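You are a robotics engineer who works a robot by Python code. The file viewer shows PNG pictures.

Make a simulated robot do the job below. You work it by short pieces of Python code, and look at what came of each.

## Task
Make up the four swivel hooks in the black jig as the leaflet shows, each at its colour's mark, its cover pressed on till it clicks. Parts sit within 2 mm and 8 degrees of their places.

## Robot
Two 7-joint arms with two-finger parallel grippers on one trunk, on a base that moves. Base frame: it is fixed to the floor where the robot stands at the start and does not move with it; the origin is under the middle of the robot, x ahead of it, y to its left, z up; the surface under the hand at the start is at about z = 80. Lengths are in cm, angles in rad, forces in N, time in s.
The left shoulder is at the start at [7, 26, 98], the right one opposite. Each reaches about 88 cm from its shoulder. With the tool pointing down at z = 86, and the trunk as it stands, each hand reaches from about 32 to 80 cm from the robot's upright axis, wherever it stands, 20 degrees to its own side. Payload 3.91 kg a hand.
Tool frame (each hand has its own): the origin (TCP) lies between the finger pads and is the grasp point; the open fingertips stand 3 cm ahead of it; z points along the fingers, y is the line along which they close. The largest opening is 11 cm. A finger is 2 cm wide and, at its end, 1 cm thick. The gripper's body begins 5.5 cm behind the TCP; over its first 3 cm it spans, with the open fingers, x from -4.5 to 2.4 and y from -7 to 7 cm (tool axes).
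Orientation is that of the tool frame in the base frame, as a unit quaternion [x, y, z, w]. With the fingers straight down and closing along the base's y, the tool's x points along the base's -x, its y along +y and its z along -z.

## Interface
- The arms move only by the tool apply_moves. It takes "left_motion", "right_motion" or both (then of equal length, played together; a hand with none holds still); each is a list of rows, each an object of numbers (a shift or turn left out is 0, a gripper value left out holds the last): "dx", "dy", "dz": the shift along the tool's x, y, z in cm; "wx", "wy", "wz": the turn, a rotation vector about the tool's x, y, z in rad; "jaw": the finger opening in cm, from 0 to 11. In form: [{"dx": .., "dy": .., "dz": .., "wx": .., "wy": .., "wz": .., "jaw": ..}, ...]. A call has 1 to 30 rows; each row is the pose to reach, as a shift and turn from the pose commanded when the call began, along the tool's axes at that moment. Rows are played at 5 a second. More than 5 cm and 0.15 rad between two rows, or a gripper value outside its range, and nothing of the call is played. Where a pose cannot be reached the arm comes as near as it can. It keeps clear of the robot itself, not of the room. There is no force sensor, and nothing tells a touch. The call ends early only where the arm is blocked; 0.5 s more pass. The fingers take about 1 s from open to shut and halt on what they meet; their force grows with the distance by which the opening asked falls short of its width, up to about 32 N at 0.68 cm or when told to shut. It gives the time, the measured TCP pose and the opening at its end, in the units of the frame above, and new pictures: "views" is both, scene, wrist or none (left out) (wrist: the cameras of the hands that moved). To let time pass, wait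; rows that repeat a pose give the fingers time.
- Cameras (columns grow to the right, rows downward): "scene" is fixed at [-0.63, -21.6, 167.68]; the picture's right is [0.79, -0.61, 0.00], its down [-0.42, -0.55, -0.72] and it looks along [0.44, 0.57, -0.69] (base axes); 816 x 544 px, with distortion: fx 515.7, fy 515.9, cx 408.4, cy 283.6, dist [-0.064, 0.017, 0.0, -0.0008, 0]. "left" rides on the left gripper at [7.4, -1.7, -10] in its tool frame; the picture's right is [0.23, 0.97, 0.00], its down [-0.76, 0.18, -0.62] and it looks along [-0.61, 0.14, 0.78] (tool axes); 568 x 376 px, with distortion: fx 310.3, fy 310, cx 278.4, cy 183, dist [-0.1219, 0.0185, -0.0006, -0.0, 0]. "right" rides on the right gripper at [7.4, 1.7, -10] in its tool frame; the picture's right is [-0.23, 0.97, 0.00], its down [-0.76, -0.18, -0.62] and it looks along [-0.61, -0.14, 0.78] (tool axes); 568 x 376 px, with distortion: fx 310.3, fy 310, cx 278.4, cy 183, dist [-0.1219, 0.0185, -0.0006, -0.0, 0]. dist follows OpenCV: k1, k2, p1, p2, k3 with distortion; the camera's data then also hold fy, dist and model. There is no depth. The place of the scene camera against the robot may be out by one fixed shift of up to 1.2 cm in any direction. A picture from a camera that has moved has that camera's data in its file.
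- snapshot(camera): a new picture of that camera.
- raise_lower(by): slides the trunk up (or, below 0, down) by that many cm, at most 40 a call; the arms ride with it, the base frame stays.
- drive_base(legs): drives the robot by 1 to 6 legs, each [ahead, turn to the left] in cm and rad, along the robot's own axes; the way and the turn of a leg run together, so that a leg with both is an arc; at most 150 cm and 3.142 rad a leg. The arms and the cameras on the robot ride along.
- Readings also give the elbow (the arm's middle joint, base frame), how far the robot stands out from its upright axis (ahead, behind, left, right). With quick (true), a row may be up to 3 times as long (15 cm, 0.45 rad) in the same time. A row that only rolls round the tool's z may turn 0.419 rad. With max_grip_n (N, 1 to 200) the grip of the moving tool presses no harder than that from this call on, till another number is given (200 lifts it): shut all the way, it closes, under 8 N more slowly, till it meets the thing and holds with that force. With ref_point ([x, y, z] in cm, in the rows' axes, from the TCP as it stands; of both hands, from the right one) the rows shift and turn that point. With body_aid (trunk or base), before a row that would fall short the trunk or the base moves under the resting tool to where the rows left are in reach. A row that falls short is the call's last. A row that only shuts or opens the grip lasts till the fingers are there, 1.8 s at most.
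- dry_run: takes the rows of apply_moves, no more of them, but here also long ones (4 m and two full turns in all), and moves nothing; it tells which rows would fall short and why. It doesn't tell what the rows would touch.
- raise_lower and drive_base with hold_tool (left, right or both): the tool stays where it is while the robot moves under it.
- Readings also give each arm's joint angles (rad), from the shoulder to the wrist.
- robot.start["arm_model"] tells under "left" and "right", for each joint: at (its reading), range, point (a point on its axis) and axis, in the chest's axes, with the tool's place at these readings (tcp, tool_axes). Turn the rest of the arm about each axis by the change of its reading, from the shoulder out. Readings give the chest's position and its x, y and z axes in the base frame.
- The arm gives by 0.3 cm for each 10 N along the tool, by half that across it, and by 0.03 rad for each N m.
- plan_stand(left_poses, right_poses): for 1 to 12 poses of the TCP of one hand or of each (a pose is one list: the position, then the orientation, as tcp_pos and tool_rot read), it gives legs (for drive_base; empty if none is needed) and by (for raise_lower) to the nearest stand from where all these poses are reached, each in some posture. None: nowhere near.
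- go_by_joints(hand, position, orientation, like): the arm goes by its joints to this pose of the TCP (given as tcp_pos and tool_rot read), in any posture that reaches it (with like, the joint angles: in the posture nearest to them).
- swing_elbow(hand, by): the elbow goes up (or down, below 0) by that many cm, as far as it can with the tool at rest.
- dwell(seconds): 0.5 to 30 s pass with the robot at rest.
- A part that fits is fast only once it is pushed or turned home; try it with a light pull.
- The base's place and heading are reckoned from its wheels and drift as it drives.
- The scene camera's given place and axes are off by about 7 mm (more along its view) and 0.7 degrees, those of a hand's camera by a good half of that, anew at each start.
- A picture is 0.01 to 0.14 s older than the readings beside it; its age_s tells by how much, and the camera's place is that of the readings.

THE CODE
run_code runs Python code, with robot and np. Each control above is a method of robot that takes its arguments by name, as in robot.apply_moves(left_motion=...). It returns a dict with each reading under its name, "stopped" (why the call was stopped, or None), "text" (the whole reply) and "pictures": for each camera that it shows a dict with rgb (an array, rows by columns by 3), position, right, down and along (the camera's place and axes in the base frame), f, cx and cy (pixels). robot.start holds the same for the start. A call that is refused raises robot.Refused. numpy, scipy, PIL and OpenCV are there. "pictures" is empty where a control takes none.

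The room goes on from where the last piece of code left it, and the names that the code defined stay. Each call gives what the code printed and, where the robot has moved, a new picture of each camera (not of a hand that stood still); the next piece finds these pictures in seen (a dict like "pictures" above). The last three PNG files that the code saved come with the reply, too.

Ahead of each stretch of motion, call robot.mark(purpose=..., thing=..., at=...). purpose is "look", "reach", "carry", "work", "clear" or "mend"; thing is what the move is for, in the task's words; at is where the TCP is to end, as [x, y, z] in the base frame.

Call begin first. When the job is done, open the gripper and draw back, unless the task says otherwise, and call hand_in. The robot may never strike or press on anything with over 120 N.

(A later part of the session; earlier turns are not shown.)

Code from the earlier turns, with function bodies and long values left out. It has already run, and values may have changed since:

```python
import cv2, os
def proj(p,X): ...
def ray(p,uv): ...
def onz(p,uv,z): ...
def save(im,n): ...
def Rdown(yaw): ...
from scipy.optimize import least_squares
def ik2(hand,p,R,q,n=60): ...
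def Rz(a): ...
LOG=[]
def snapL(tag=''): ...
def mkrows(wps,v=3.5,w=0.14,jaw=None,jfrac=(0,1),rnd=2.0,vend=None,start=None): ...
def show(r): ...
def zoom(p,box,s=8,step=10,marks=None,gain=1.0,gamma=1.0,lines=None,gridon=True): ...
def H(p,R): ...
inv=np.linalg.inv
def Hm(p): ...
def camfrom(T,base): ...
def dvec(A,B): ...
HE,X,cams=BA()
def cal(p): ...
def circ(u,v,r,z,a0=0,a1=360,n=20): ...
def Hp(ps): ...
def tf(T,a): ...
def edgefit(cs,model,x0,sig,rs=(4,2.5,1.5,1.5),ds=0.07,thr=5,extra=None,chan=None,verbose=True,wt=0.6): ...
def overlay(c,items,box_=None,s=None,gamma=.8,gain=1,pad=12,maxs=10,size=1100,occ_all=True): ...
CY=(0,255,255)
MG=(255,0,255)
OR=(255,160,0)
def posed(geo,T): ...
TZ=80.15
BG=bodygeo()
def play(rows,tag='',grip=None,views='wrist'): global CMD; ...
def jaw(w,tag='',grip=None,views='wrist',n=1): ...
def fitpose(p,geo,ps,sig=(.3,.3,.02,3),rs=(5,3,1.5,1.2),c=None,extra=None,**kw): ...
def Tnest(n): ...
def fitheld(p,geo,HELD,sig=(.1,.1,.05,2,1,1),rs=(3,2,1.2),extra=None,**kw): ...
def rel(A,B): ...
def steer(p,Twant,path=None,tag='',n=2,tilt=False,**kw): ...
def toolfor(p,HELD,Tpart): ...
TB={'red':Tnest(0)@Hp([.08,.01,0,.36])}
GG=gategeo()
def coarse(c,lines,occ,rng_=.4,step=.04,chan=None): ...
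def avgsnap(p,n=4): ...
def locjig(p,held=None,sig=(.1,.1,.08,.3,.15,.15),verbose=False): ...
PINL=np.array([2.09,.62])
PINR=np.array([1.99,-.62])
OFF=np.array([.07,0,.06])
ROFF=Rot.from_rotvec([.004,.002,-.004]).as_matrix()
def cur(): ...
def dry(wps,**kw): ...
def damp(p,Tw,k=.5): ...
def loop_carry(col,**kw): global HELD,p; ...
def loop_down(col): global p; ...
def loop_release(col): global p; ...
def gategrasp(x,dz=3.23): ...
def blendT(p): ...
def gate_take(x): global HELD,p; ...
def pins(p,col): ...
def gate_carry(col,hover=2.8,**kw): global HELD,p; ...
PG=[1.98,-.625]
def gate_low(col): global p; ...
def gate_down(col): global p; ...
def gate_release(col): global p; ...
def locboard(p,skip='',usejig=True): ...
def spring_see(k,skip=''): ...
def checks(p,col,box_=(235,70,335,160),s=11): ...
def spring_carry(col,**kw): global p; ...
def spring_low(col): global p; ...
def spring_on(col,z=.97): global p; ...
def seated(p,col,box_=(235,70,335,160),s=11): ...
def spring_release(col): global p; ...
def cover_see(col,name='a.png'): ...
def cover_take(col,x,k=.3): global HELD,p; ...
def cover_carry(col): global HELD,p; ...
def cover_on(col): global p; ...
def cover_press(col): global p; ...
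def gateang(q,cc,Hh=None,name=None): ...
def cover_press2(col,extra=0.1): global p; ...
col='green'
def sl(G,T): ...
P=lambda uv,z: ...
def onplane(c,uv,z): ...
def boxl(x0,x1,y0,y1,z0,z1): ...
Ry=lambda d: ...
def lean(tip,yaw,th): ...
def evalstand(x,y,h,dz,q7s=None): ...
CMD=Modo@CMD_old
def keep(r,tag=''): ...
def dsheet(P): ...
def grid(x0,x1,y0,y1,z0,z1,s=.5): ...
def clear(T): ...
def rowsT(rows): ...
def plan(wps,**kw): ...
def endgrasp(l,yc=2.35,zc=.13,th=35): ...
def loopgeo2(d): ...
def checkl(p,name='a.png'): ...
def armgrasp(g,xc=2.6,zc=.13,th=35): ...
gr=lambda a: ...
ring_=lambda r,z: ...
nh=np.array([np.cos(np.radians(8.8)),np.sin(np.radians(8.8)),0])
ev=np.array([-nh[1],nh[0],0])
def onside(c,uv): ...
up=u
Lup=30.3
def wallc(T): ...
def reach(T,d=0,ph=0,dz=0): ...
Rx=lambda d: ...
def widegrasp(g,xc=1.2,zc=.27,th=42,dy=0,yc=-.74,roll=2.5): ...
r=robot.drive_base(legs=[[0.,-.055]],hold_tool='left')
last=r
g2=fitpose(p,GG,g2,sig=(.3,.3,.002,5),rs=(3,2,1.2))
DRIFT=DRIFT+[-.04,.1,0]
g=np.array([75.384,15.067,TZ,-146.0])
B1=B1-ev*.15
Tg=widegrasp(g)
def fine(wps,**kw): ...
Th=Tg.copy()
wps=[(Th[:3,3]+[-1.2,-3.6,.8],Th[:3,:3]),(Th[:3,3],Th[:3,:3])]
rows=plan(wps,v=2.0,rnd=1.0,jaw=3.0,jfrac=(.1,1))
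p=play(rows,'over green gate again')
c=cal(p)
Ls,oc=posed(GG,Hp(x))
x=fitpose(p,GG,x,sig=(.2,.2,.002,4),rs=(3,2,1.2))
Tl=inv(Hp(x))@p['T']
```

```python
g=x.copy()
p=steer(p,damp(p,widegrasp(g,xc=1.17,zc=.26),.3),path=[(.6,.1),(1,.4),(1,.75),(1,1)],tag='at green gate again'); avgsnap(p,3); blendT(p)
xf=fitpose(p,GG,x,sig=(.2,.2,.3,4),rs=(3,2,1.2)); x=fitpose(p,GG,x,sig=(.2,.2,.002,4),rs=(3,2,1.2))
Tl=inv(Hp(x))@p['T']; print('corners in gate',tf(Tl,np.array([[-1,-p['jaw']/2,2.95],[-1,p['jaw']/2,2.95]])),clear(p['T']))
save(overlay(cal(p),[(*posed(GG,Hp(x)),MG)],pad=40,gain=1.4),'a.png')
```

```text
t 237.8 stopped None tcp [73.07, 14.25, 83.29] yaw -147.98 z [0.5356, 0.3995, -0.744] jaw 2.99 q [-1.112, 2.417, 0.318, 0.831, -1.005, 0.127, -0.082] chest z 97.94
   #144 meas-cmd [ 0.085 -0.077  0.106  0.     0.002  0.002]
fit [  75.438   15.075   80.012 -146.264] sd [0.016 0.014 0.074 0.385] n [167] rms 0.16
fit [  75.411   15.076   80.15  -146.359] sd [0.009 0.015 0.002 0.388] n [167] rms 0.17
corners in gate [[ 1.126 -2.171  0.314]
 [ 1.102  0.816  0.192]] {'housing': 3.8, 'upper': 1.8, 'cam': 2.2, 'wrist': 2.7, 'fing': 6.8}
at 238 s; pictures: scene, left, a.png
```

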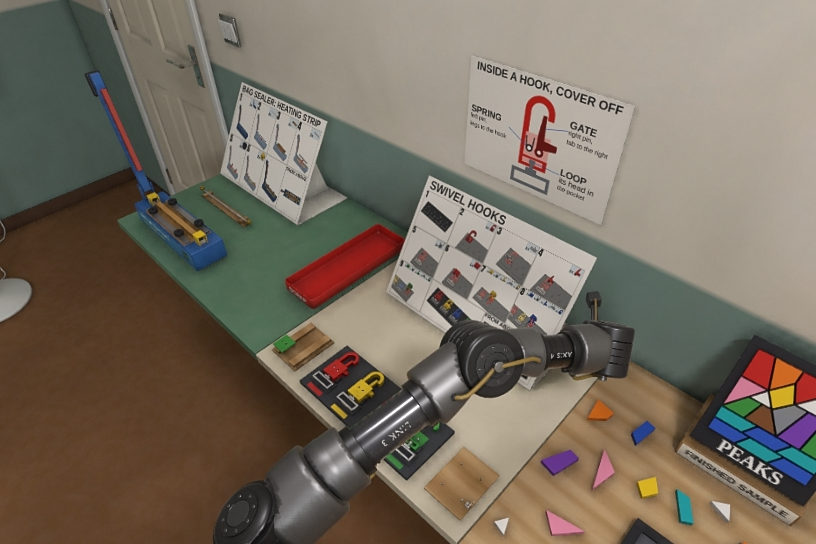

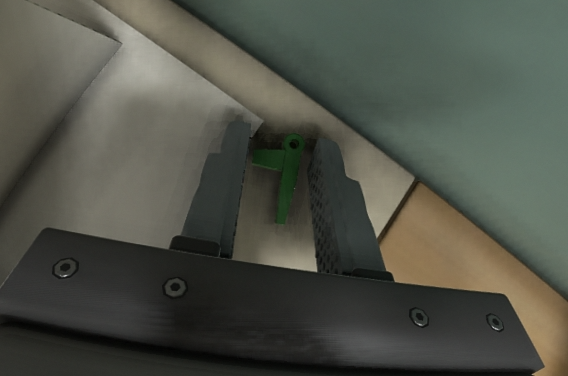

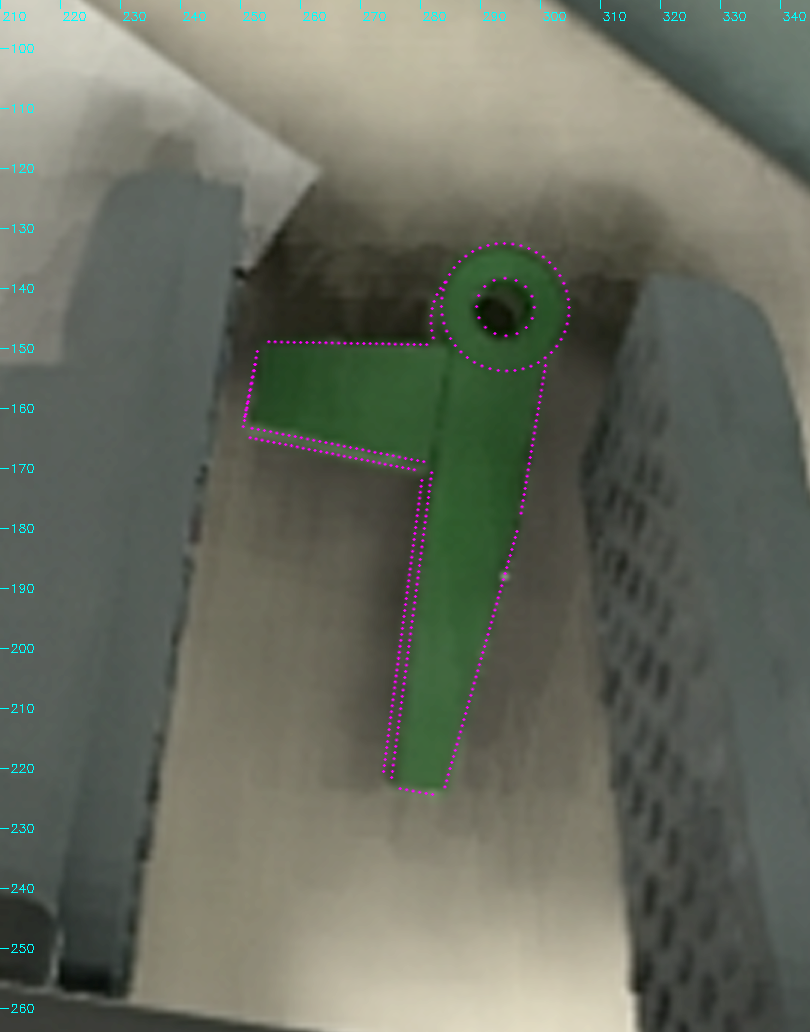

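```python
for q,uvs in ((LOG[87],[(347.3,143.8),(333.3,173.0),(334,181),(354.5,276),(396.5,279)]),(p,[(317,137.3),(307,169),(315.5,257)])):
    c0=camfrom(HE,q)
    for uv in uvs:
        d=ray(c0,np.array([uv],float))[0]; t=(q['jaw']/2-c0['position'][1])/d[1]; print(uv,'on pad plane',c0['position']+t*d,'at z 2.95',onz(c0,np.array([uv],float),2.95)[0])
```

```text
(347.3, 143.8) on pad plane [1.143 2.925 2.552] at z 2.95 [0.93  3.077 2.95 ]
(333.3, 173.0) on pad plane [-0.745  2.925  2.753] at z 2.95 [-0.879  2.999  2.95 ]
(334, 181) on pad plane [-0.849  2.925  2.229] at z 2.95 [-1.364  3.209  2.95 ]
(354.5, 276) on pad plane [-0.792  2.925 -3.316] at z 2.95 [-9.072  7.513  2.95 ]
(396.5, 279) on pad plane [ 1.471  2.925 -4.954] at z 2.95 [-8.813 10.693  2.95 ]
(317, 137.3) on pad plane [1.058 1.495 2.706] at z 2.95 [0.927 1.559 2.95 ]
(307, 169) on pad plane [-0.636  1.495  2.489] at z 2.95 [-0.95   1.618  2.95 ]
(315.5, 257) on pad plane [-0.734  1.495 -2.755] at z 2.95 [-7.621  4.17   2.95 ]
at 238 s; pictures: none, as the robot has not moved
```

```python
dw=Hp(x)[:3,:3]@np.array([.03,-.06,-.08]); d=p['T'][:3,:3].T@dw; e=dict(dx=float(d[0]),dy=float(d[1]),dz=float(d[2]))
p=play([e,dict(e,jaw=2.1)],'grip green gate again',grip=7); avgsnap(p,3); blendT(p)
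xf=fitpose(p,GG,x,sig=(.2,.2,.3,4),rs=(3,2,1.2)); x2=fitpose(p,GG,x,sig=(.2,.2,.002,4),rs=(3,2,1.2)); HELD=inv(p['T'])@Hp(x2)
print('corners in gate',tf(inv(HELD),np.array([[-1,-p['jaw']/2,2.95],[-1,p['jaw']/2,2.95]])))
save(overlay(cal(p),[(*posed(GG,Hp(x2)),MG)],pad=40,gain=1.4),'a.png')
```

```text
t 239.6 stopped None tcp [73.13, 14.28, 83.22] yaw -147.93 z [0.5348, 0.3975, -0.7456] jaw 2.27 q [-1.112, 2.416, 0.319, 0.836, -1.005, 0.126, -0.079] chest z 97.94
   #145 meas-cmd [ 0.203 -0.08   0.116 -0.002  0.003  0.001]
fit [  75.587   15.092   80.128 -146.979] sd [0.015 0.013 0.072 0.359] n [150] rms 0.16
fit [  75.583   15.093   80.15  -146.989] sd [0.007 0.013 0.002 0.355] n [151] rms 0.16
corners in gate [[ 1.236 -1.867  0.219]
 [ 1.193  0.401  0.129]]
at 240 s; pictures: scene, left, a.png
```

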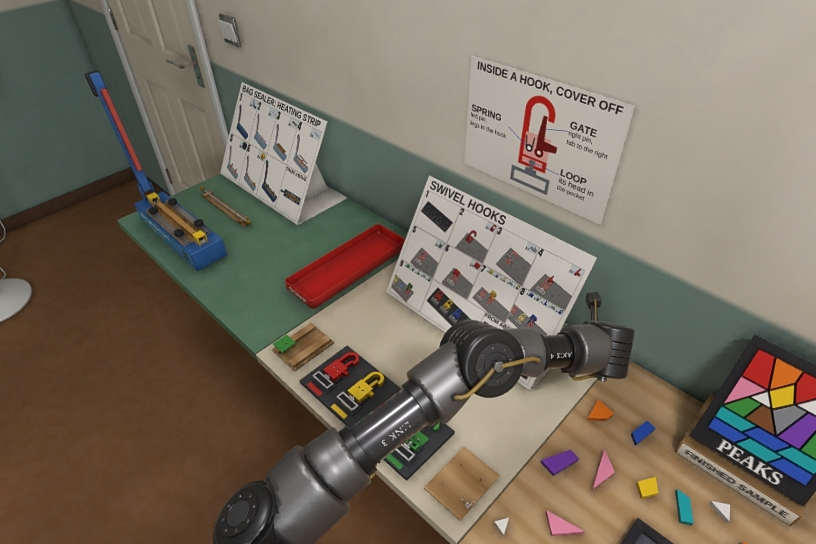

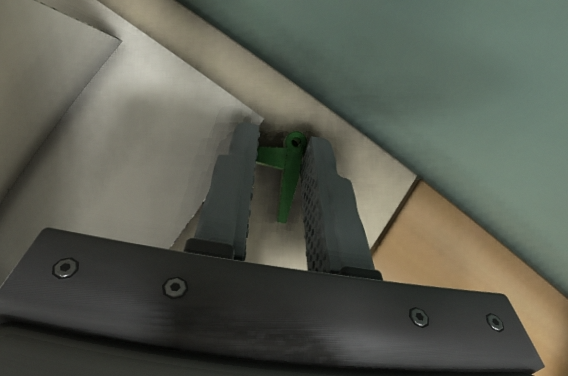

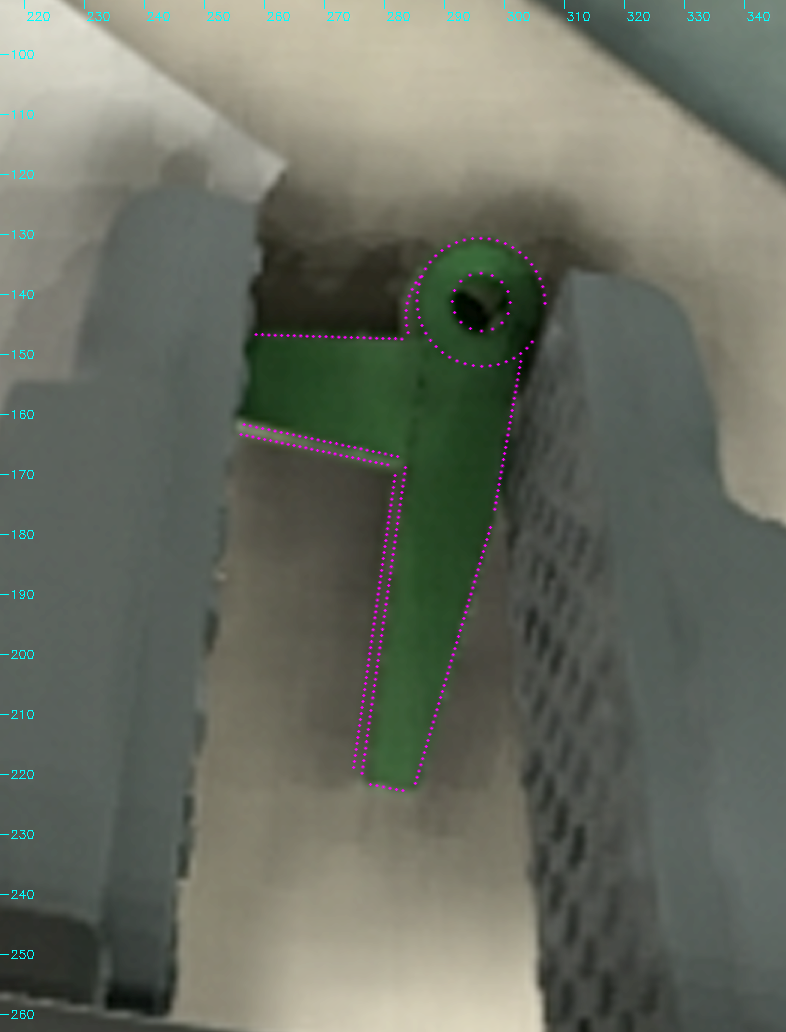

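```python
Tgt=TB[col]@Hp([*PG,.25,-.3]); robot.mark(purpose='carry',thing='green gate',at=(Tgt@inv(HELD))[:3,3].tolist())
p0_,R0_=cur()
wps=[(p0_+[-.1,-.4,.8],R0_),(p0_+[-1.6,-3.8,1.3],R0_),(p0_+[-7,-6,2.],R0_),(np.array([55,8.,86.2]),R0_)]
print(fine(wps)); rows=plan(wps,v=2.0,rnd=1.0)
p=play(rows,'gate out'); avgsnap(p,3)
H2=fitheld(p,GG,HELD,sig=(.1,.1,.02,2,3,3),rs=(2.5,1.5,1.2),verbose=True); print('shift in hand',rel(HELD,H2))
save(overlay(camfrom(Hm(p)@HE,p),[(*posed(GG,Hm(p)@HELD),MG)],pad=30,gain=1.1),'a.png')
```

```text
{'housing': 2.4, 'upper': 1.6, 'cam': 2.0, 'wrist': 2.7, 'fing': 1.8}
12 rows; least clearance {'housing': 2.4, 'upper': 1.6, 'cam': 2.0, 'wrist': 3.4, 'fing': 1.8} end {'housing': 10.9, 'upper': 12.5, 'cam': 11.9, 'wrist': 15.2, 'fing': 3.4}
every row is in reach
t 242.5 stopped None tcp [54.89, 8.04, 86.36] yaw -147.93 z [0.5348, 0.3975, -0.7456] jaw 2.26 q [-0.71, 2.421, 0.36, 1.789, -1.342, -0.115, 0.536] chest z 97.93
   #146 meas-cmd [ 0.05   0.03   0.22  -0.002  0.003  0.001]
fit [-0.083  0.067 -0.002  0.876  5.743  4.434] sd [0.012 0.009 0.02  0.171 0.524 0.966] n [208] rms 0.28
shift in hand [-0.083  0.067 -0.002  1.098  5.755  4.426]
at 243 s; pictures: scene, left, a.png
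```

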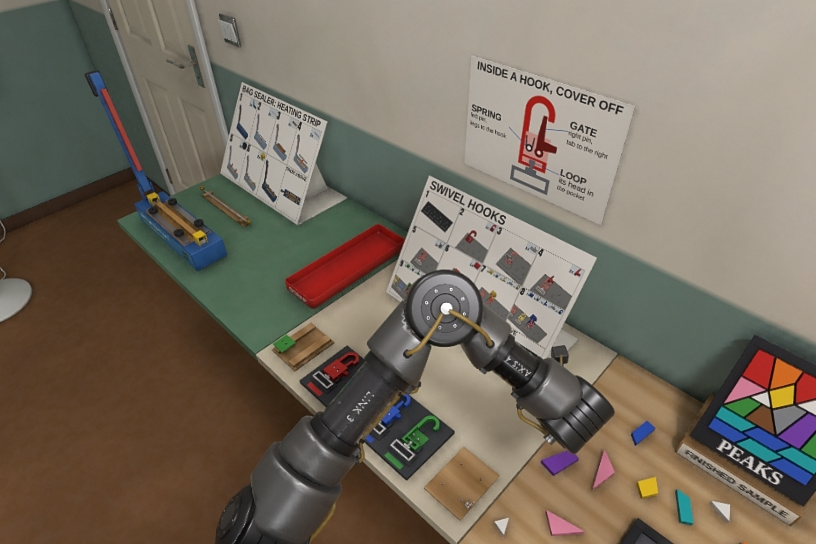

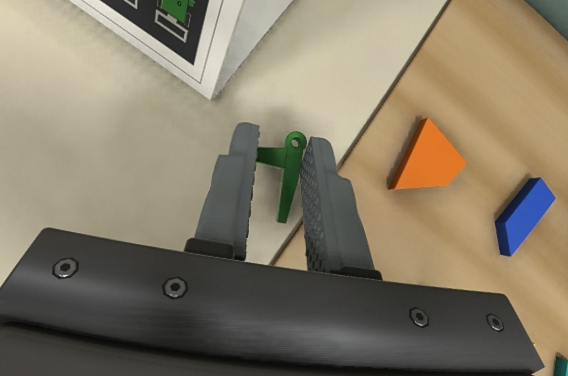

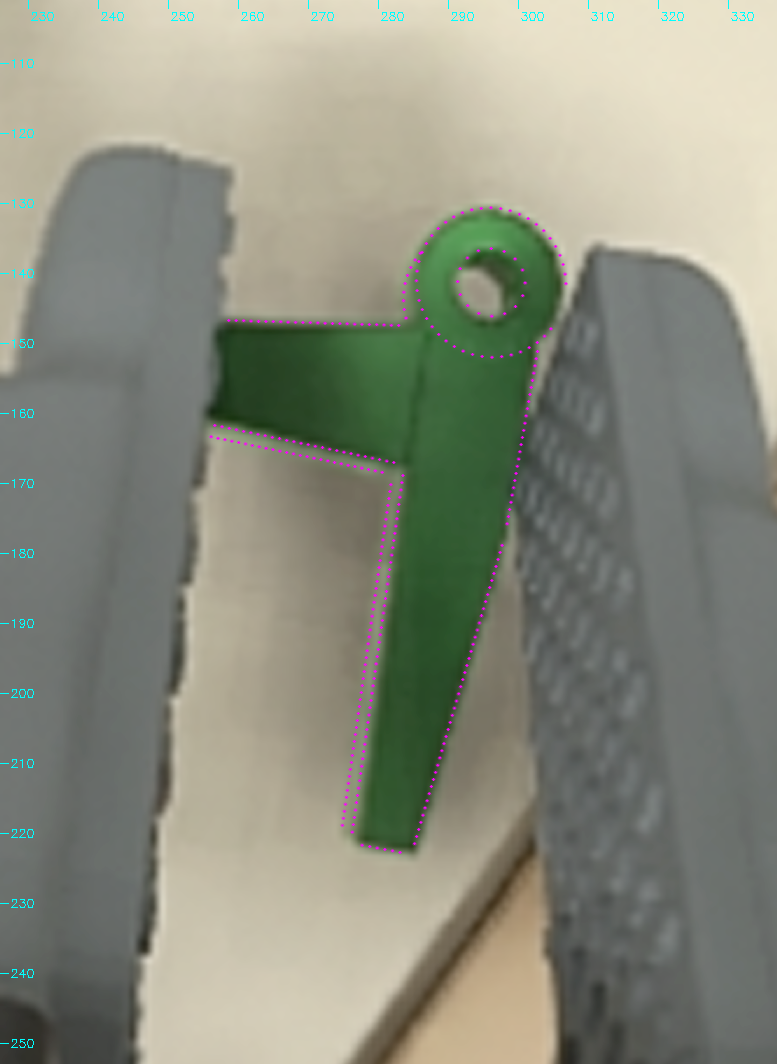

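```python
avgsnap(p,6); c0=camfrom(HE,p)
GT=([GG[0][0],GG[0][2],GG[0][3]],GG[1])
def lens(p,Hh,name=None):
    c0=camfrom(HE,p); im=p['rgb'].astype(np.float32); ch=im[...,0]
    cb=proj(c0,tf(Hh,[0,0,0]))[0]; ct=proj(c0,tf(Hh,[0,0,.72]))[0]; m=(cb+ct)/2
    ang=np.radians(np.arange(0,360,12)); rr=np.arange(0,8,.1); pts=[]
    hi=cv2.getRectSubPix(ch,(1,1),tuple(map(float,m)))[0,0]
    for a in ang:
        q=(m[None]+rr[:,None]*[np.cos(a),np.sin(a)]).astype(np.float32); v=cv2.remap(ch,q[None,:,0],q[None,:,1],cv2.INTER_CUBIC)[0]
        j=np.argmin(np.gradient(v)[8:70])+8; pts.append(q[j])
    pts=np.array(pts)
    def f(y):
        a=np.linalg.norm(pts-y[:2],axis=1)-y[4]; b=np.linalg.norm(pts-y[2:4],axis=1)-y[4]*.955; return np.r_[np.maximum(a,b)/.25,(y[4]-4.95)/.1]
    s=least_squares(f,np.r_[ct,cb,4.95],loss='soft_l1'); print('top',s.x[:2],'model',ct,'| bottom',s.x[2:4],'model',cb,'r',s.x[4])
    if name: save(zoom(p,(m[0]-16,m[1]-16,m[0]+16,m[1]+16),24,marks=pts,lines=[proj(c0,tf(Hh,circ(0,0,.24,z,n=32))) for z in(0,.72)]),name)
    return s.x
Hh=fitheld(p,GT,HELD,sig=(.1,.1,.01,2,.01,.01),rs=(2,1.5,1.2),verbose=True)
y=lens(p,Hh,'a.png')
off=(y[2:4]-y[:2])
def g_(a):
    Hx=Hh@H([0,0,.72],np.eye(3))@Hp([0,0,0,0,a[0],a[1]])@H([0,0,-.72],np.eye(3)); return proj(c0,tf(Hx,[0,0,0]))[0]-proj(c0,tf(Hx,[0,0,.72]))[0]-off
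a=least_squares(g_,[0,0]).x; print('roll,pitch change',a)
print('pad normal in gate frame',(inv(Hh)[:3,:3]@[0,1,0]))
```

```text
fit [-0.    -0.007 -0.001  0.592 -0.    -0.   ] sd [0.005 0.007 0.01  0.158 0.01  0.01 ] n [156] rms 0.19
top [295.926 141.34 ] model [295.978 141.242] | bottom [292.923 144.058] model [293.68  143.808] r 4.949819566868656
roll,pitch change [-2.734 -1.22 ]
pad normal in gate frame [-0.008  0.999 -0.04 ]
at 243 s; pictures: a.png
```

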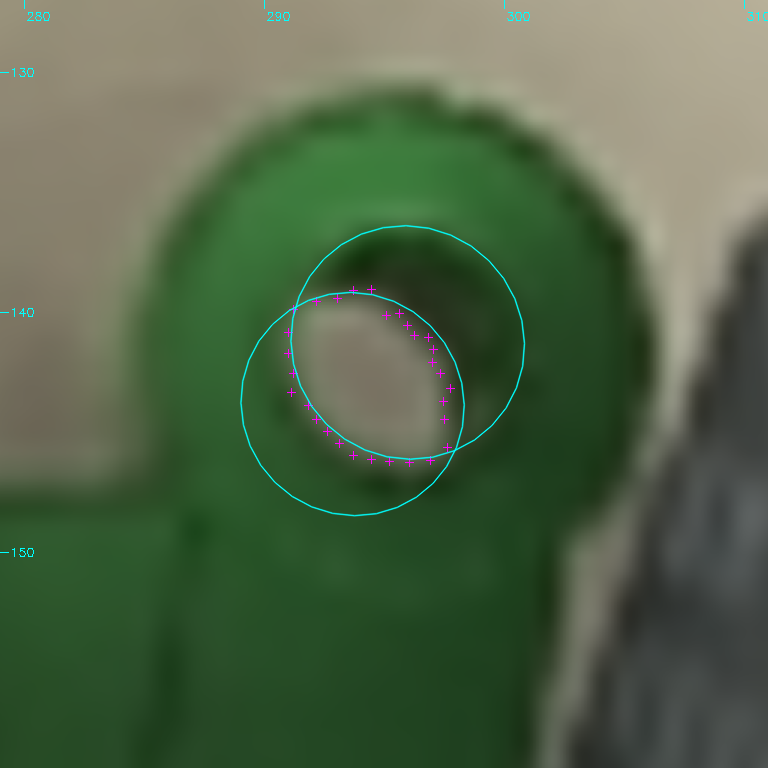

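```python
HELD=Hh@H([0,0,.72],np.eye(3))@Hp([0,0,0,0,-2.4,-.5])@H([0,0,-.72],np.eye(3))
Tt=Tgt@inv(HELD); print(Tt)
print('finger corners in body',tf(inv(TB[col])@Tt,np.array([[-.95,-1.13,2.95],[.95,-1.13,2.95],[-.95,1.13,2.95],[.95,1.13,2.95],[-.95,2.3,2.95]])))
p0_,R0_=cur()
wps=[(np.array([48,12.5,88.]),Rz(50)@R0_),(np.array([40,17,88.3]),Rz(110)@R0_),(Tt[:3,3]+[0.3,0,3.4],Tt[:3,:3]),(Tt[:3,3]+[0,0,1.9],Tt[:3,:3])]
rows=plan(wps,v=2.6,rnd=1.6)
print([np.round(tf(T_@HELD,[0,0,0]).ravel(),1).tolist() for T_ in rowsT(rows)])
bx,by,bh=last['robot x, y, heading']; q=np.array(last['left_joint angles']); Tc=H([bx+.1,by,97.95],Rz(np.degrees(bh)))
for T_ in rowsT(rows)[::3]+rowsT(rows)[-1:]:
    Tl=inv(Tc)@T_; q,e,m,el=ik2('left',Tl[:3,3],Tl[:3,:3],q); print(q,round(e,2),round(m,2))
```

```text
[[-0.731 -0.158 -0.664 33.685]
 [-0.119  0.987 -0.104 18.285]
 [ 0.672  0.002 -0.741 84.379]
 [ 0.     0.     0.     1.   ]]
finger corners in body [[ 3.145 -2.476  0.415]
 [ 1.738 -2.484  1.692]
 [ 3.138 -0.216  0.421]
 [ 1.73  -0.224  1.697]
 [ 3.134  0.954  0.423]]
21 rows; least clearance {'housing': 9.1, 'upper': 10.1, 'cam': 12.2, 'wrist': 11.2, 'fing': 3.9} end {'housing': 17.9, 'upper': 17.0, 'cam': 24.5, 'wrist': 12.3, 'fing': 19.4}
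left hand would fall short: row 5, 6, 7, 8, 9, 10, 11, 12, 13, 14, 15, 16, 17, 18, 19 (row 5: joint 2, 5 at its end (1 is at the shoulder); short by 0.5 cm and 0.07 rad; another posture of the arm reaches the last pose; with body_aid the robot looks for a place from which the rows are in reach)
[[56.6, 9.5, 83.3], [55.3, 10.5, 83.6], [54.0, 11.5, 83.9], [52.6, 12.5, 84.2], [51.2, 13.4, 84.5], [49.8, 14.3, 84.8], [48.4, 15.1, 85.0], [47.0, 15.8, 85.0], [45.5, 16.4, 85.1], [44.1, 17.0, 85.1], [42.7, 17.5, 85.1], [41.3, 18.0, 85.2], [39.9, 18.5, 85.2], [38.6, 18.8, 85.2], [37.3, 18.9, 85.2], [36.0, 18.9, 85.1], [34.7, 18.9, 85.0], [33.5, 18.8, 85.0], [32.4, 18.7, 84.9], [31.4, 18.6, 84.2], [31.2, 18.6, 83.3]]
[-0.711  2.493  0.269  1.773 -1.286 -0.041  0.615] 0.0 0.07
[-0.753  2.556  0.243  1.693 -1.42   0.226  0.896] 0.67 0.01
[-0.776  2.556  0.158  1.6   -1.456  0.513  1.093] 2.84 0.01
[-0.791  2.556  0.02   1.531 -1.456  0.805  1.271] 3.72 0.01
[-0.77   2.556 -0.13   1.517 -1.456  1.068  1.474] 2.54 0.01
[-0.671  2.556 -0.28   1.6   -1.272  1.27   1.882] 0.5 0.01
[-0.426  2.379 -0.296  1.72  -1.196  1.281  2.408] 0.0 0.19
[-0.319  2.265 -0.283  1.778 -1.192  1.211  2.6  ] 0.0 0.27
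at 243 s; pictures: scene
```

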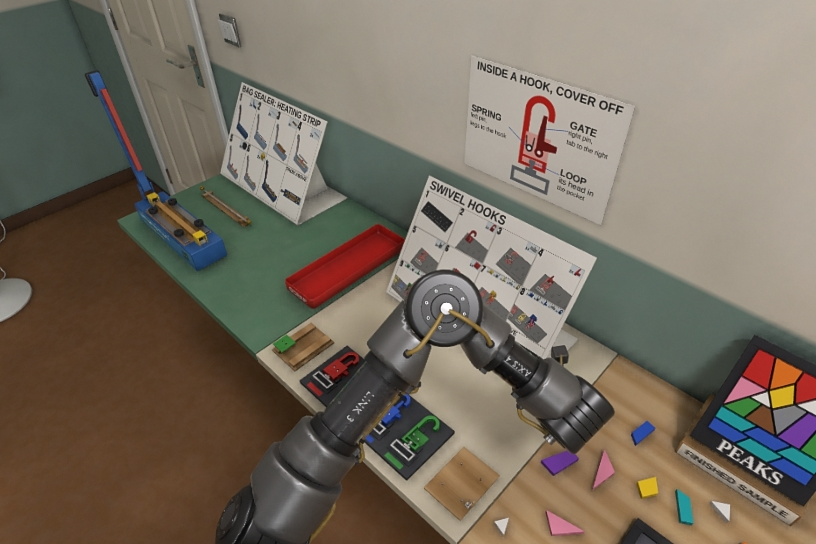

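```python
wps=[(np.array([48,13,88.3]),Rdown(-102)@Ry(24)),(np.array([40.5,17,88.6]),Rdown(-45)@Ry(24)),(Tt[:3,3]+[0.3,0,3.4],Tt[:3,:3]),(Tt[:3,3]+[0,0,1.9],Tt[:3,:3])]
rows=plan(wps,v=2.6,rnd=1.6)
print([np.round(tf(T_@HELD,np.array([[-.5,0,0],[4,0,0]]))[:,2].min(),1).tolist() for T_ in rowsT(rows)])
q=np.array(last['left_joint angles'])
for T_ in rowsT(rows)[::3]+rowsT(rows)[-1:]:
    Tl=inv(Tc)@T_; q,e,m,el=ik2('left',Tl[:3,3],Tl[:3,:3],q); print(q,round(e,2),round(m,2))
```

```text
22 rows; least clearance {'housing': 9.5, 'upper': 11.0, 'cam': 11.9, 'wrist': 12.3, 'fing': 3.9} end {'housing': 17.9, 'upper': 17.0, 'cam': 24.5, 'wrist': 12.3, 'fing': 19.4}
every row is in reach
[83.3, 83.5, 83.7, 84.0, 84.2, 84.4, 84.6, 84.6, 84.6, 84.7, 84.7, 84.8, 84.8, 84.8, 84.8, 84.8, 84.7, 84.7, 84.8, 84.8, 84.2, 83.3]
[-0.69   2.474  0.266  1.776 -1.269 -0.034  0.598] 0.0 0.09
[-0.613  2.489  0.185  1.747 -1.279  0.256  0.852] 0.0 0.08
[-0.528  2.481  0.085  1.733 -1.265  0.502  1.105] 0.0 0.08
[-0.501  2.491  0.007  1.742 -1.269  0.667  1.44 ] 0.0 0.07
[-0.434  2.467 -0.084  1.772 -1.245  0.808  1.783] 0.0 0.1
[-0.438  2.454 -0.177  1.744 -1.223  1.016  2.051] 0.0 0.11
[-0.405  2.392 -0.264  1.739 -1.194  1.197  2.344] 0.0 0.17
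[-0.319  2.265 -0.283  1.778 -1.192  1.211  2.6  ] 0.0 0.27
[-0.319  2.265 -0.283  1.778 -1.192  1.211  2.6  ] 0.0 0.27
at 243 s; pictures: scene
```

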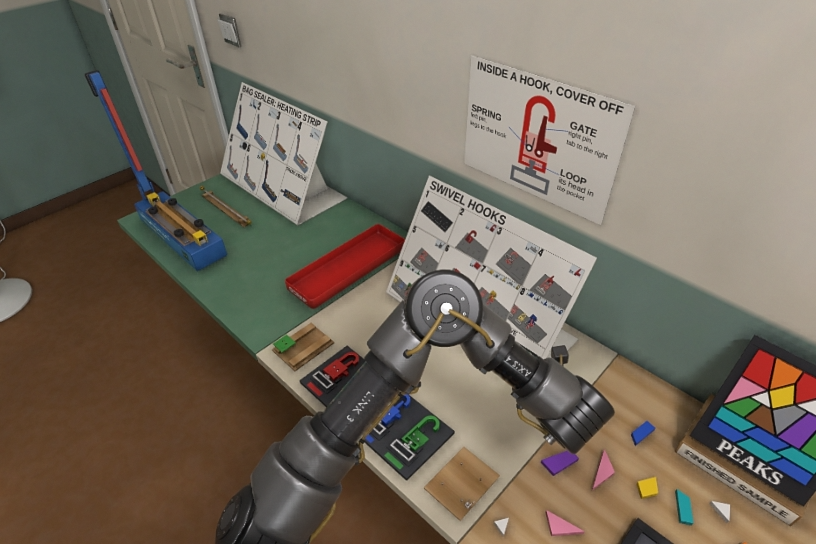

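```python
p=play(rows,'gate over green'); avgsnap(p,4)
H2=fitheld(p,GT,HELD,sig=(.1,.1,.005,2,.01,.01),rs=(2,1.5,1.2),verbose=True); print('shift in hand',rel(HELD,H2))
def checkg(p,name='a.png',box_=(245,85,345,235),fitb=True):
    T=locjig(p,(GG,HELD)); print('T-cmd',dvec(T,CMD))
    x=fitpose(p,BG,rel(np.eye(4),TB[col])[:4],sig=(.1,.1,.003,1),rs=(3,2,1.2),verbose=False,extra=[(GG[1],T@HELD)]); print('body in nest',rel(Tnest(3),Hp(x))); Tb=Hp(x)
    r=rel(Tb,T@HELD); print('gate in body',r)
    print('finger corners',tf(inv(Tb)@T,np.array([[-.95,p['jaw']/2,2.95],[.95,p['jaw']/2,2.95]])).round(2).tolist())
    pin=[tf(Tb,circ(*q,.13,1.28)) for q in(PINL,PINR)]
    save(overlay(cal(p),[(pin,[],OR),(*posed(BG,Tb),CY),(*posed(GT,T@HELD),MG)],box_=box_,s=7,gain=1.3),name); return Tb
Tb=checkg(p)
```

```text
t 247.3 stopped None tcp [33.72, 18.3, 86.27] yaw 9.47 z [-0.6646, -0.1112, -0.7389] jaw 2.26 q [-0.295, 2.241, -0.262, 1.784, -1.25, 1.197, 2.588] chest z 97.91
   #147 meas-cmd [0.195 0.005 0.051 0.001 0.004 0.003]
fit [ 0.014 -0.014  0.     0.227 -0.    -0.   ] sd [0.007 0.008 0.005 0.183 0.01  0.01 ] n [153] rms 0.20
shift in hand [ 0.014 -0.014  0.     0.227 -0.    -0.   ]
T-cmd [ 0.003 -0.041 -0.008  0.003  0.002 -0.001]
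body in nest [-0.046 -0.    -0.006  0.087  0.     0.   ]
gate in body [ 1.966 -0.685  2.082 -0.184 -0.04   0.004]
finger corners [[3.12, -0.27, 2.25], [1.72, -0.28, 3.53]]
at 247 s; pictures: scene, left, a.png
```

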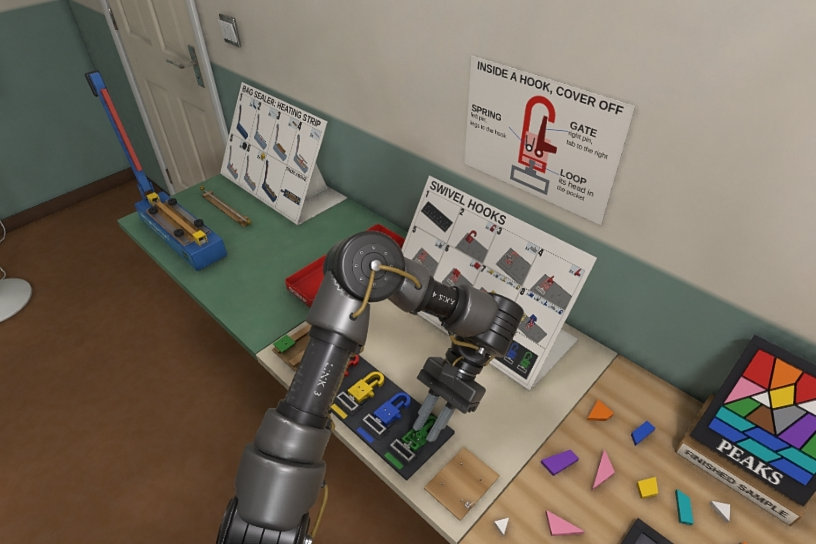

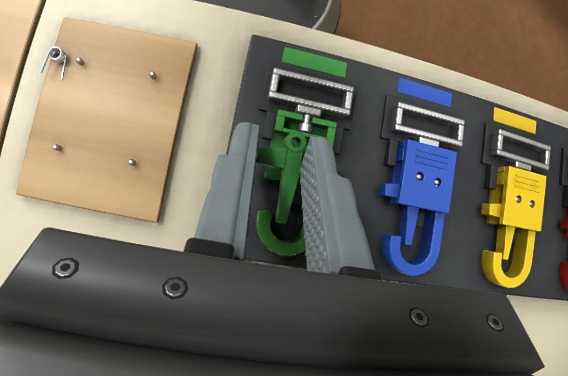

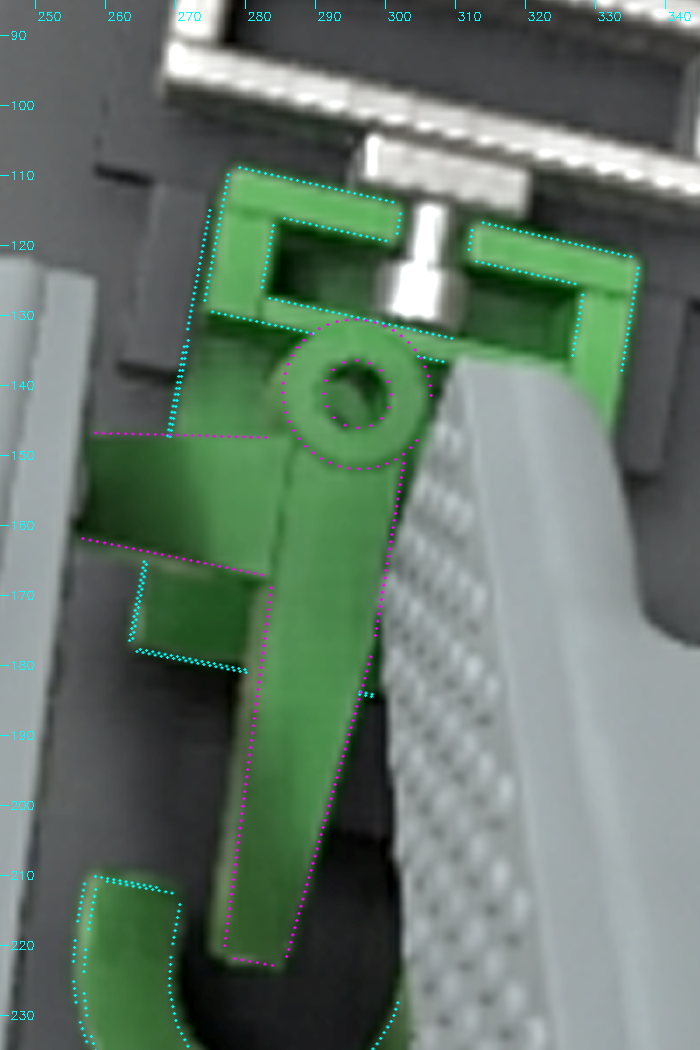

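```python
TBold=TB[col].copy()
p=steer(p,damp(p,toolfor(p,HELD,Tb@Hp([*PG,1.42,-.3])),.3),path=[(.8,.4),(1,.8),(1,1)],tag='gate low'); avgsnap(p,4)
H2=fitheld(p,GT,HELD,sig=(.1,.1,.005,2,.01,.01),rs=(2,1.5,1.2),verbose=True)
Tb=checkg(p)
c=cal(p); print('pin top px',proj(c,tf(Tb,[*PINR,1.25])),'hole bottom px',proj(c,tf(p['T']@HELD,[0,0,0])))
save(zoom(p,(278,124,314,160),22,gain=1.4,lines=[proj(c,tf(p['T']@HELD,circ(0,0,.24,z,n=32))) for z in(0,.72)]+[(proj(c,tf(Tb,circ(*PINR,.13,1.28))),(255,128,0))]),'b.png')
```

```text
t 248.3 stopped None tcp [33.6, 18.37, 85.67] yaw 9.09 z [-0.6653, -0.1073, -0.7388] jaw 2.26 q [-0.304, 2.229, -0.257, 1.782, -1.243, 1.185, 2.592] chest z 97.91
   #148 meas-cmd [ 0.09   0.033  0.114  0.001  0.004 -0.001]
fit [ 0.015 -0.006 -0.     0.13  -0.    -0.   ] sd [0.006 0.007 0.005 0.181 0.01  0.01 ] n [153] rms 0.20
T-cmd [ 0.123 -0.037  0.06   0.001  0.002 -0.   ]
body in nest [-0.04   0.002 -0.006  0.107  0.     0.   ]
gate in body [ 2.07  -0.662  1.488 -0.28  -0.175  0.036]
finger corners [[3.23, -0.25, 1.66], [1.82, -0.26, 2.93]]
pin top px [[293.254 143.281]] hole bottom px [[293.085 143.806]]
at 248 s; pictures: scene, left, a.png, b.png
```

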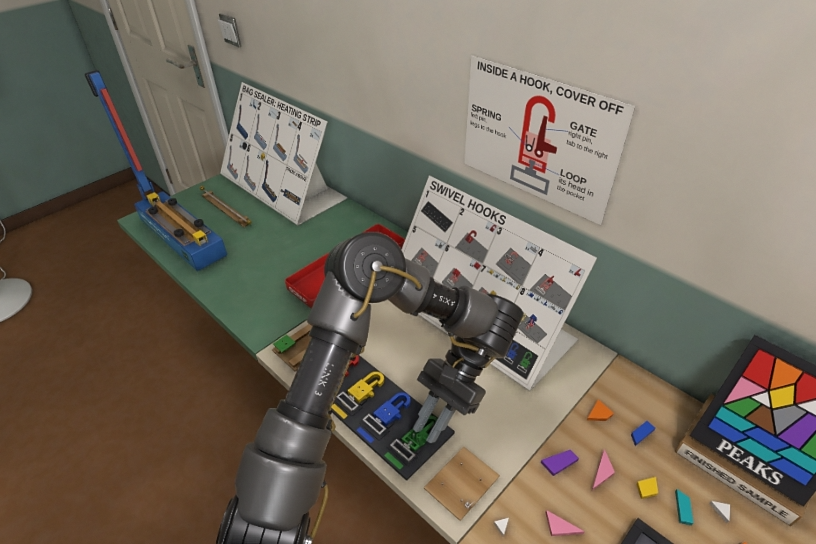

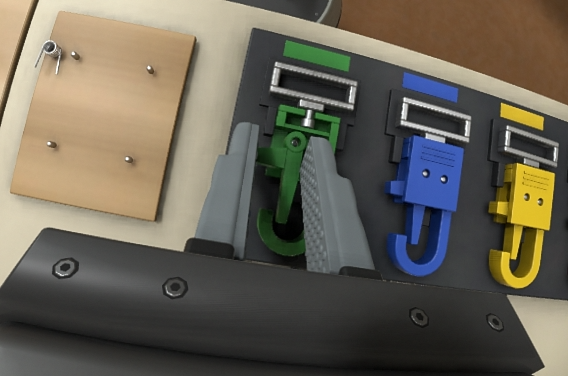

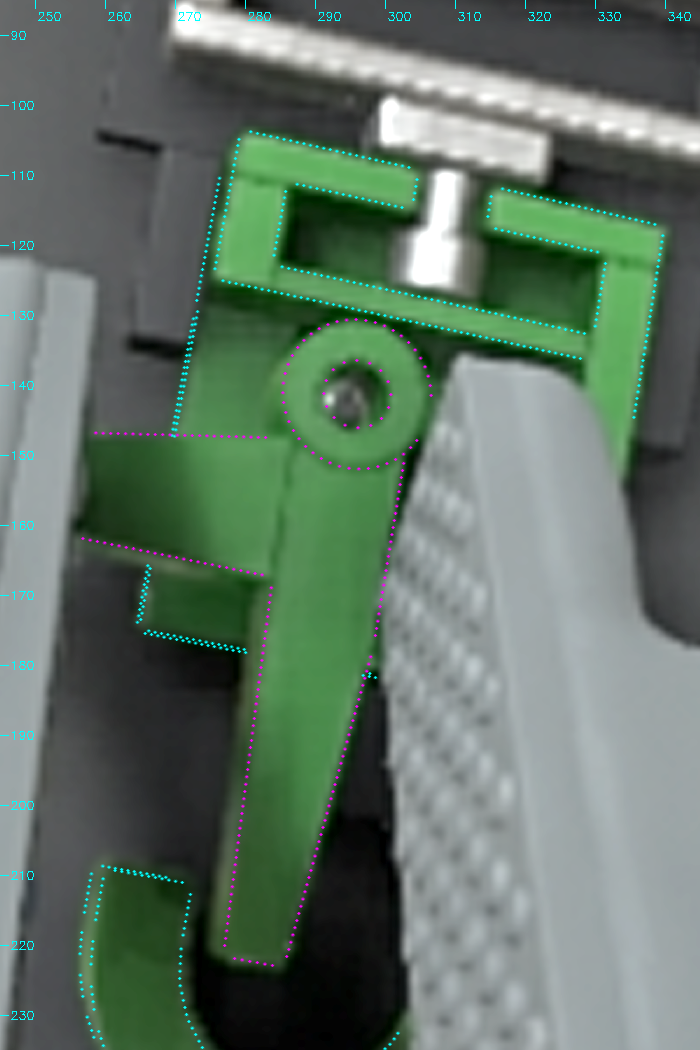

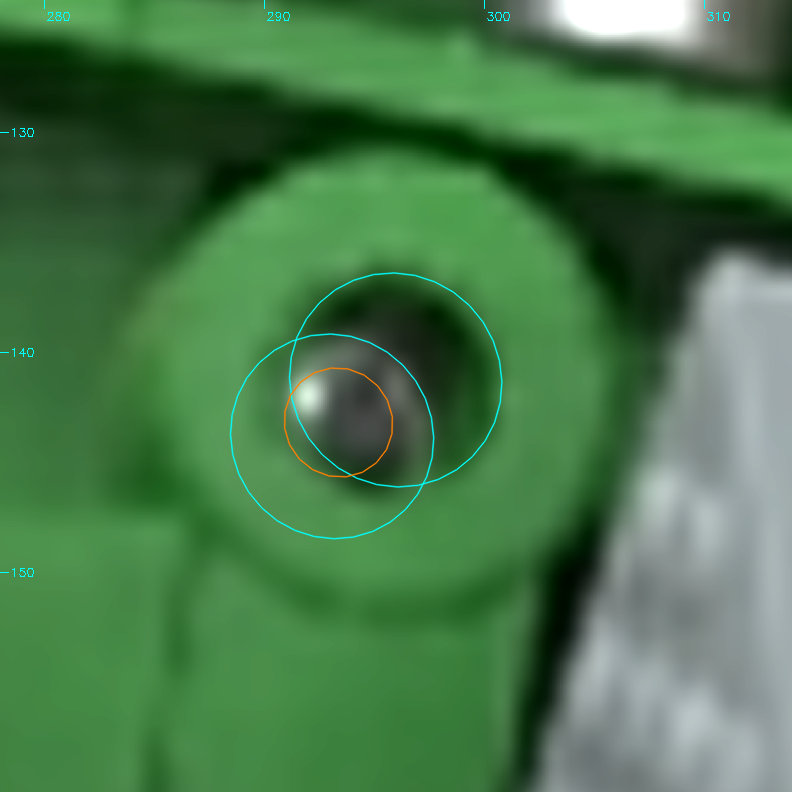

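```python
p=steer(p,damp(p,toolfor(p,HELD,Tb@Hp([1.985,-.62,.36,-.4])),.3),path=[(1,.05),(1,.22),(1,.45),(1,.75),(1,1)],tag='gate down'); avgsnap(p,4)
H2=fitheld(p,GT,HELD,sig=(.1,.1,.02,2,1,2),rs=(2,1.5,1.2),verbose=True)
Tb=checkg(p)
c=cal(p); save(zoom(p,(278,124,314,160),22,gain=1.4,lines=[proj(c,tf(p['T']@HELD,circ(0,0,.24,z,n=32))) for z in(0,.72)]+[(proj(c,tf(Tb,circ(*PINR,.13,1.28))),(255,128,0))]),'b.png')
```

```text
t 249.6 stopped None tcp [33.83, 18.43, 84.64] yaw 8.77 z [-0.6675, -0.1015, -0.7377] jaw 2.26 q [-0.319, 2.208, -0.246, 1.787, -1.232, 1.159, 2.604] chest z 97.91
   #149 meas-cmd [ 0.393  0.082  0.212  0.002  0.006 -0.006]
fit [ 0.014 -0.01  -0.001  0.166 -0.31  -0.185] sd [0.018 0.014 0.019 0.284 0.949 1.281] n [150] rms 0.20
T-cmd [ 0.143 -0.025  0.124  0.002  0.003 -0.008]
body in nest [ 0.01   0.028 -0.006 -0.867  0.     0.   ]
gate in body [ 1.987 -0.597  0.427  0.154 -0.121  0.083]
finger corners [[3.14, -0.18, 0.59], [1.74, -0.19, 1.87]]
at 250 s; pictures: scene, left, a.png, b.png
```

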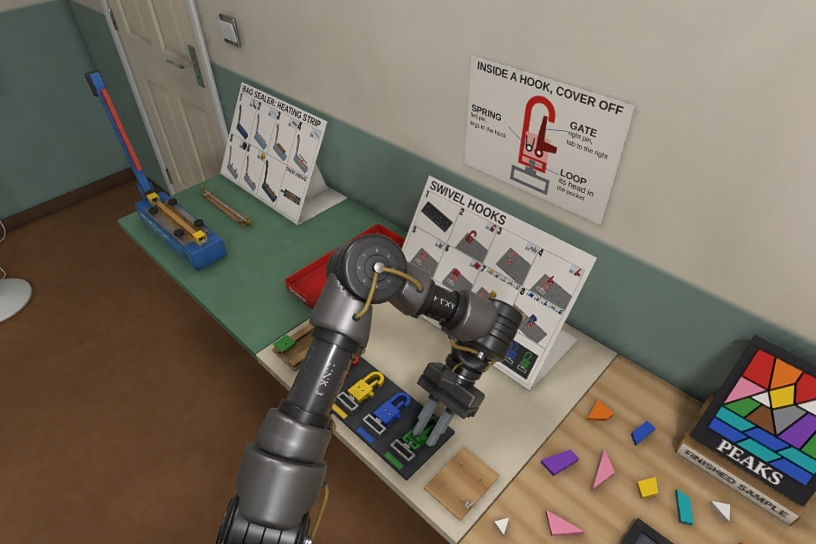

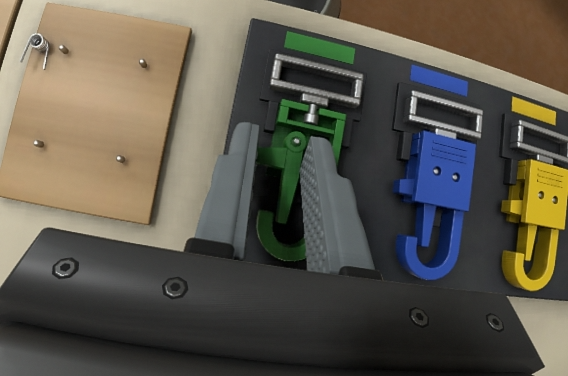

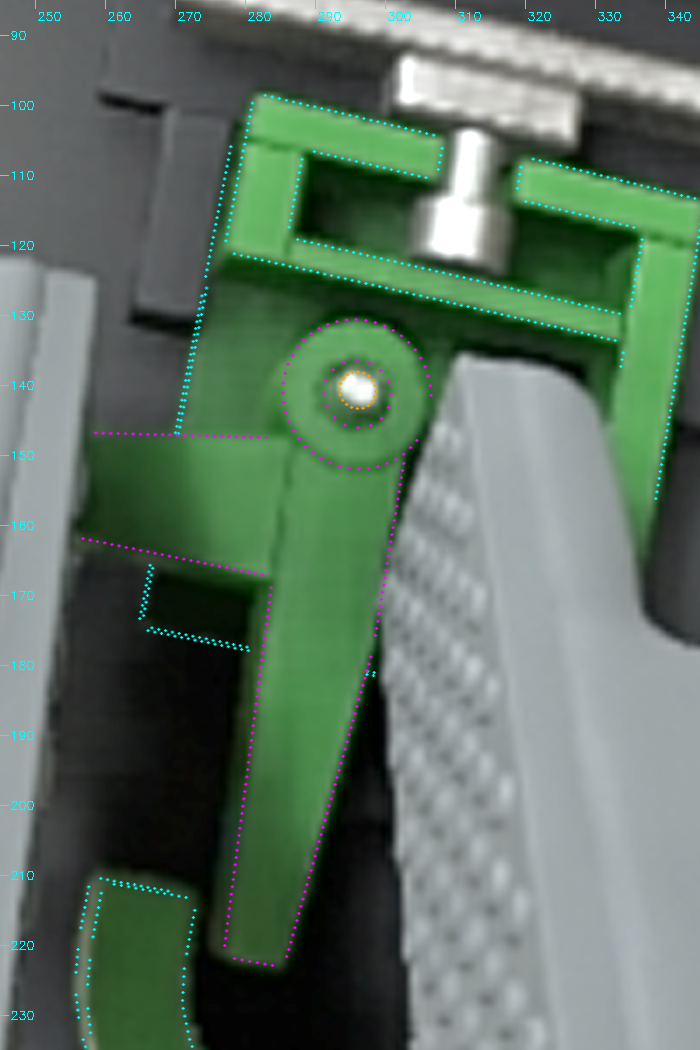

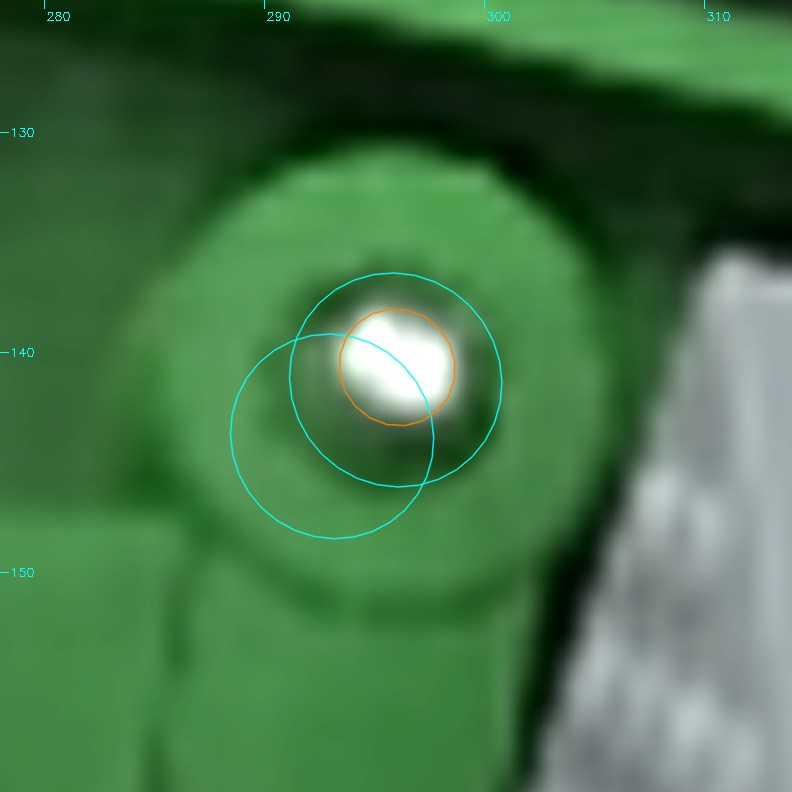

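```python
d=p['T'][:3,:3].T@np.array([0,0,-.08]); p=play([dict(dx=float(d[0]),dy=float(d[1]),dz=float(d[2]))],'gate lower',views='none')
robot.mark(purpose='clear',thing='green gate',at=(cur()[0]+[0,0,3]).tolist())
p=jaw(2.62,'gate released'); avgsnap(p,4)
Tb=checkg(p)
y=edgefit([cal(p)],lambda y,k:posed(GT,Tb@Hp(y)),[1.985,-.62,.25,0,0,0],(.1,.1,.2,3,.5,3),rs=(2.5,1.5,1.2)); print('gate in body',y)
y=edgefit([cal(p)],lambda y,k:posed(GT,Tb@Hp(y)),[1.985,-.62,.25,0],(.1,.1,.002,3),rs=(2.5,1.5,1.2)); print('gate in body',y)
save(overlay(cal(p),[(*posed(GT,Tb@Hp(y)),MG),(*posed(BG,Tb),CY)],box_=(245,85,345,235),s=7,gain=1.3),'a.png')
```

```text
t 250.3 stopped None tcp [33.64, 18.53, 84.48] yaw 8.70 z [-0.6654, -0.1032, -0.7393] jaw 2.26 q [-0.319, 2.204, -0.244, 1.789, -1.23, 1.157, 2.608] chest z 97.91
t 250.9 stopped None tcp [33.68, 18.54, 84.47] yaw 8.70 z [-0.6654, -0.1032, -0.7393] jaw 2.63 q [-0.321, 2.206, -0.244, 1.785, -1.23, 1.157, 2.604] chest z 97.91
   #150 meas-cmd [ 0.243  0.192  0.122  0.     0.003 -0.006]
T-cmd [ 0.155 -0.04   0.107  0.002  0.001 -0.008]
body in nest [ 0.01   0.029 -0.006 -0.927  0.     0.   ]
gate in body [ 2.005 -0.614  0.324  0.201 -0.147 -0.052]
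finger corners [[3.16, -0.01, 0.49], [1.75, -0.03, 1.77]]
fit [ 1.997 -0.606  0.215  0.251 -0.095 -1.507] sd [0.02  0.012 0.049 0.283 0.492 1.422] n [161] rms 0.22
gate in body [ 1.997 -0.606  0.215  0.251 -0.095 -1.507]
fit [ 1.981 -0.61   0.25   0.489] sd [0.007 0.007 0.002 0.173] n [161] rms 0.22
gate in body [ 1.981 -0.61   0.25   0.489]
at 251 s; pictures: scene, left, a.png
```

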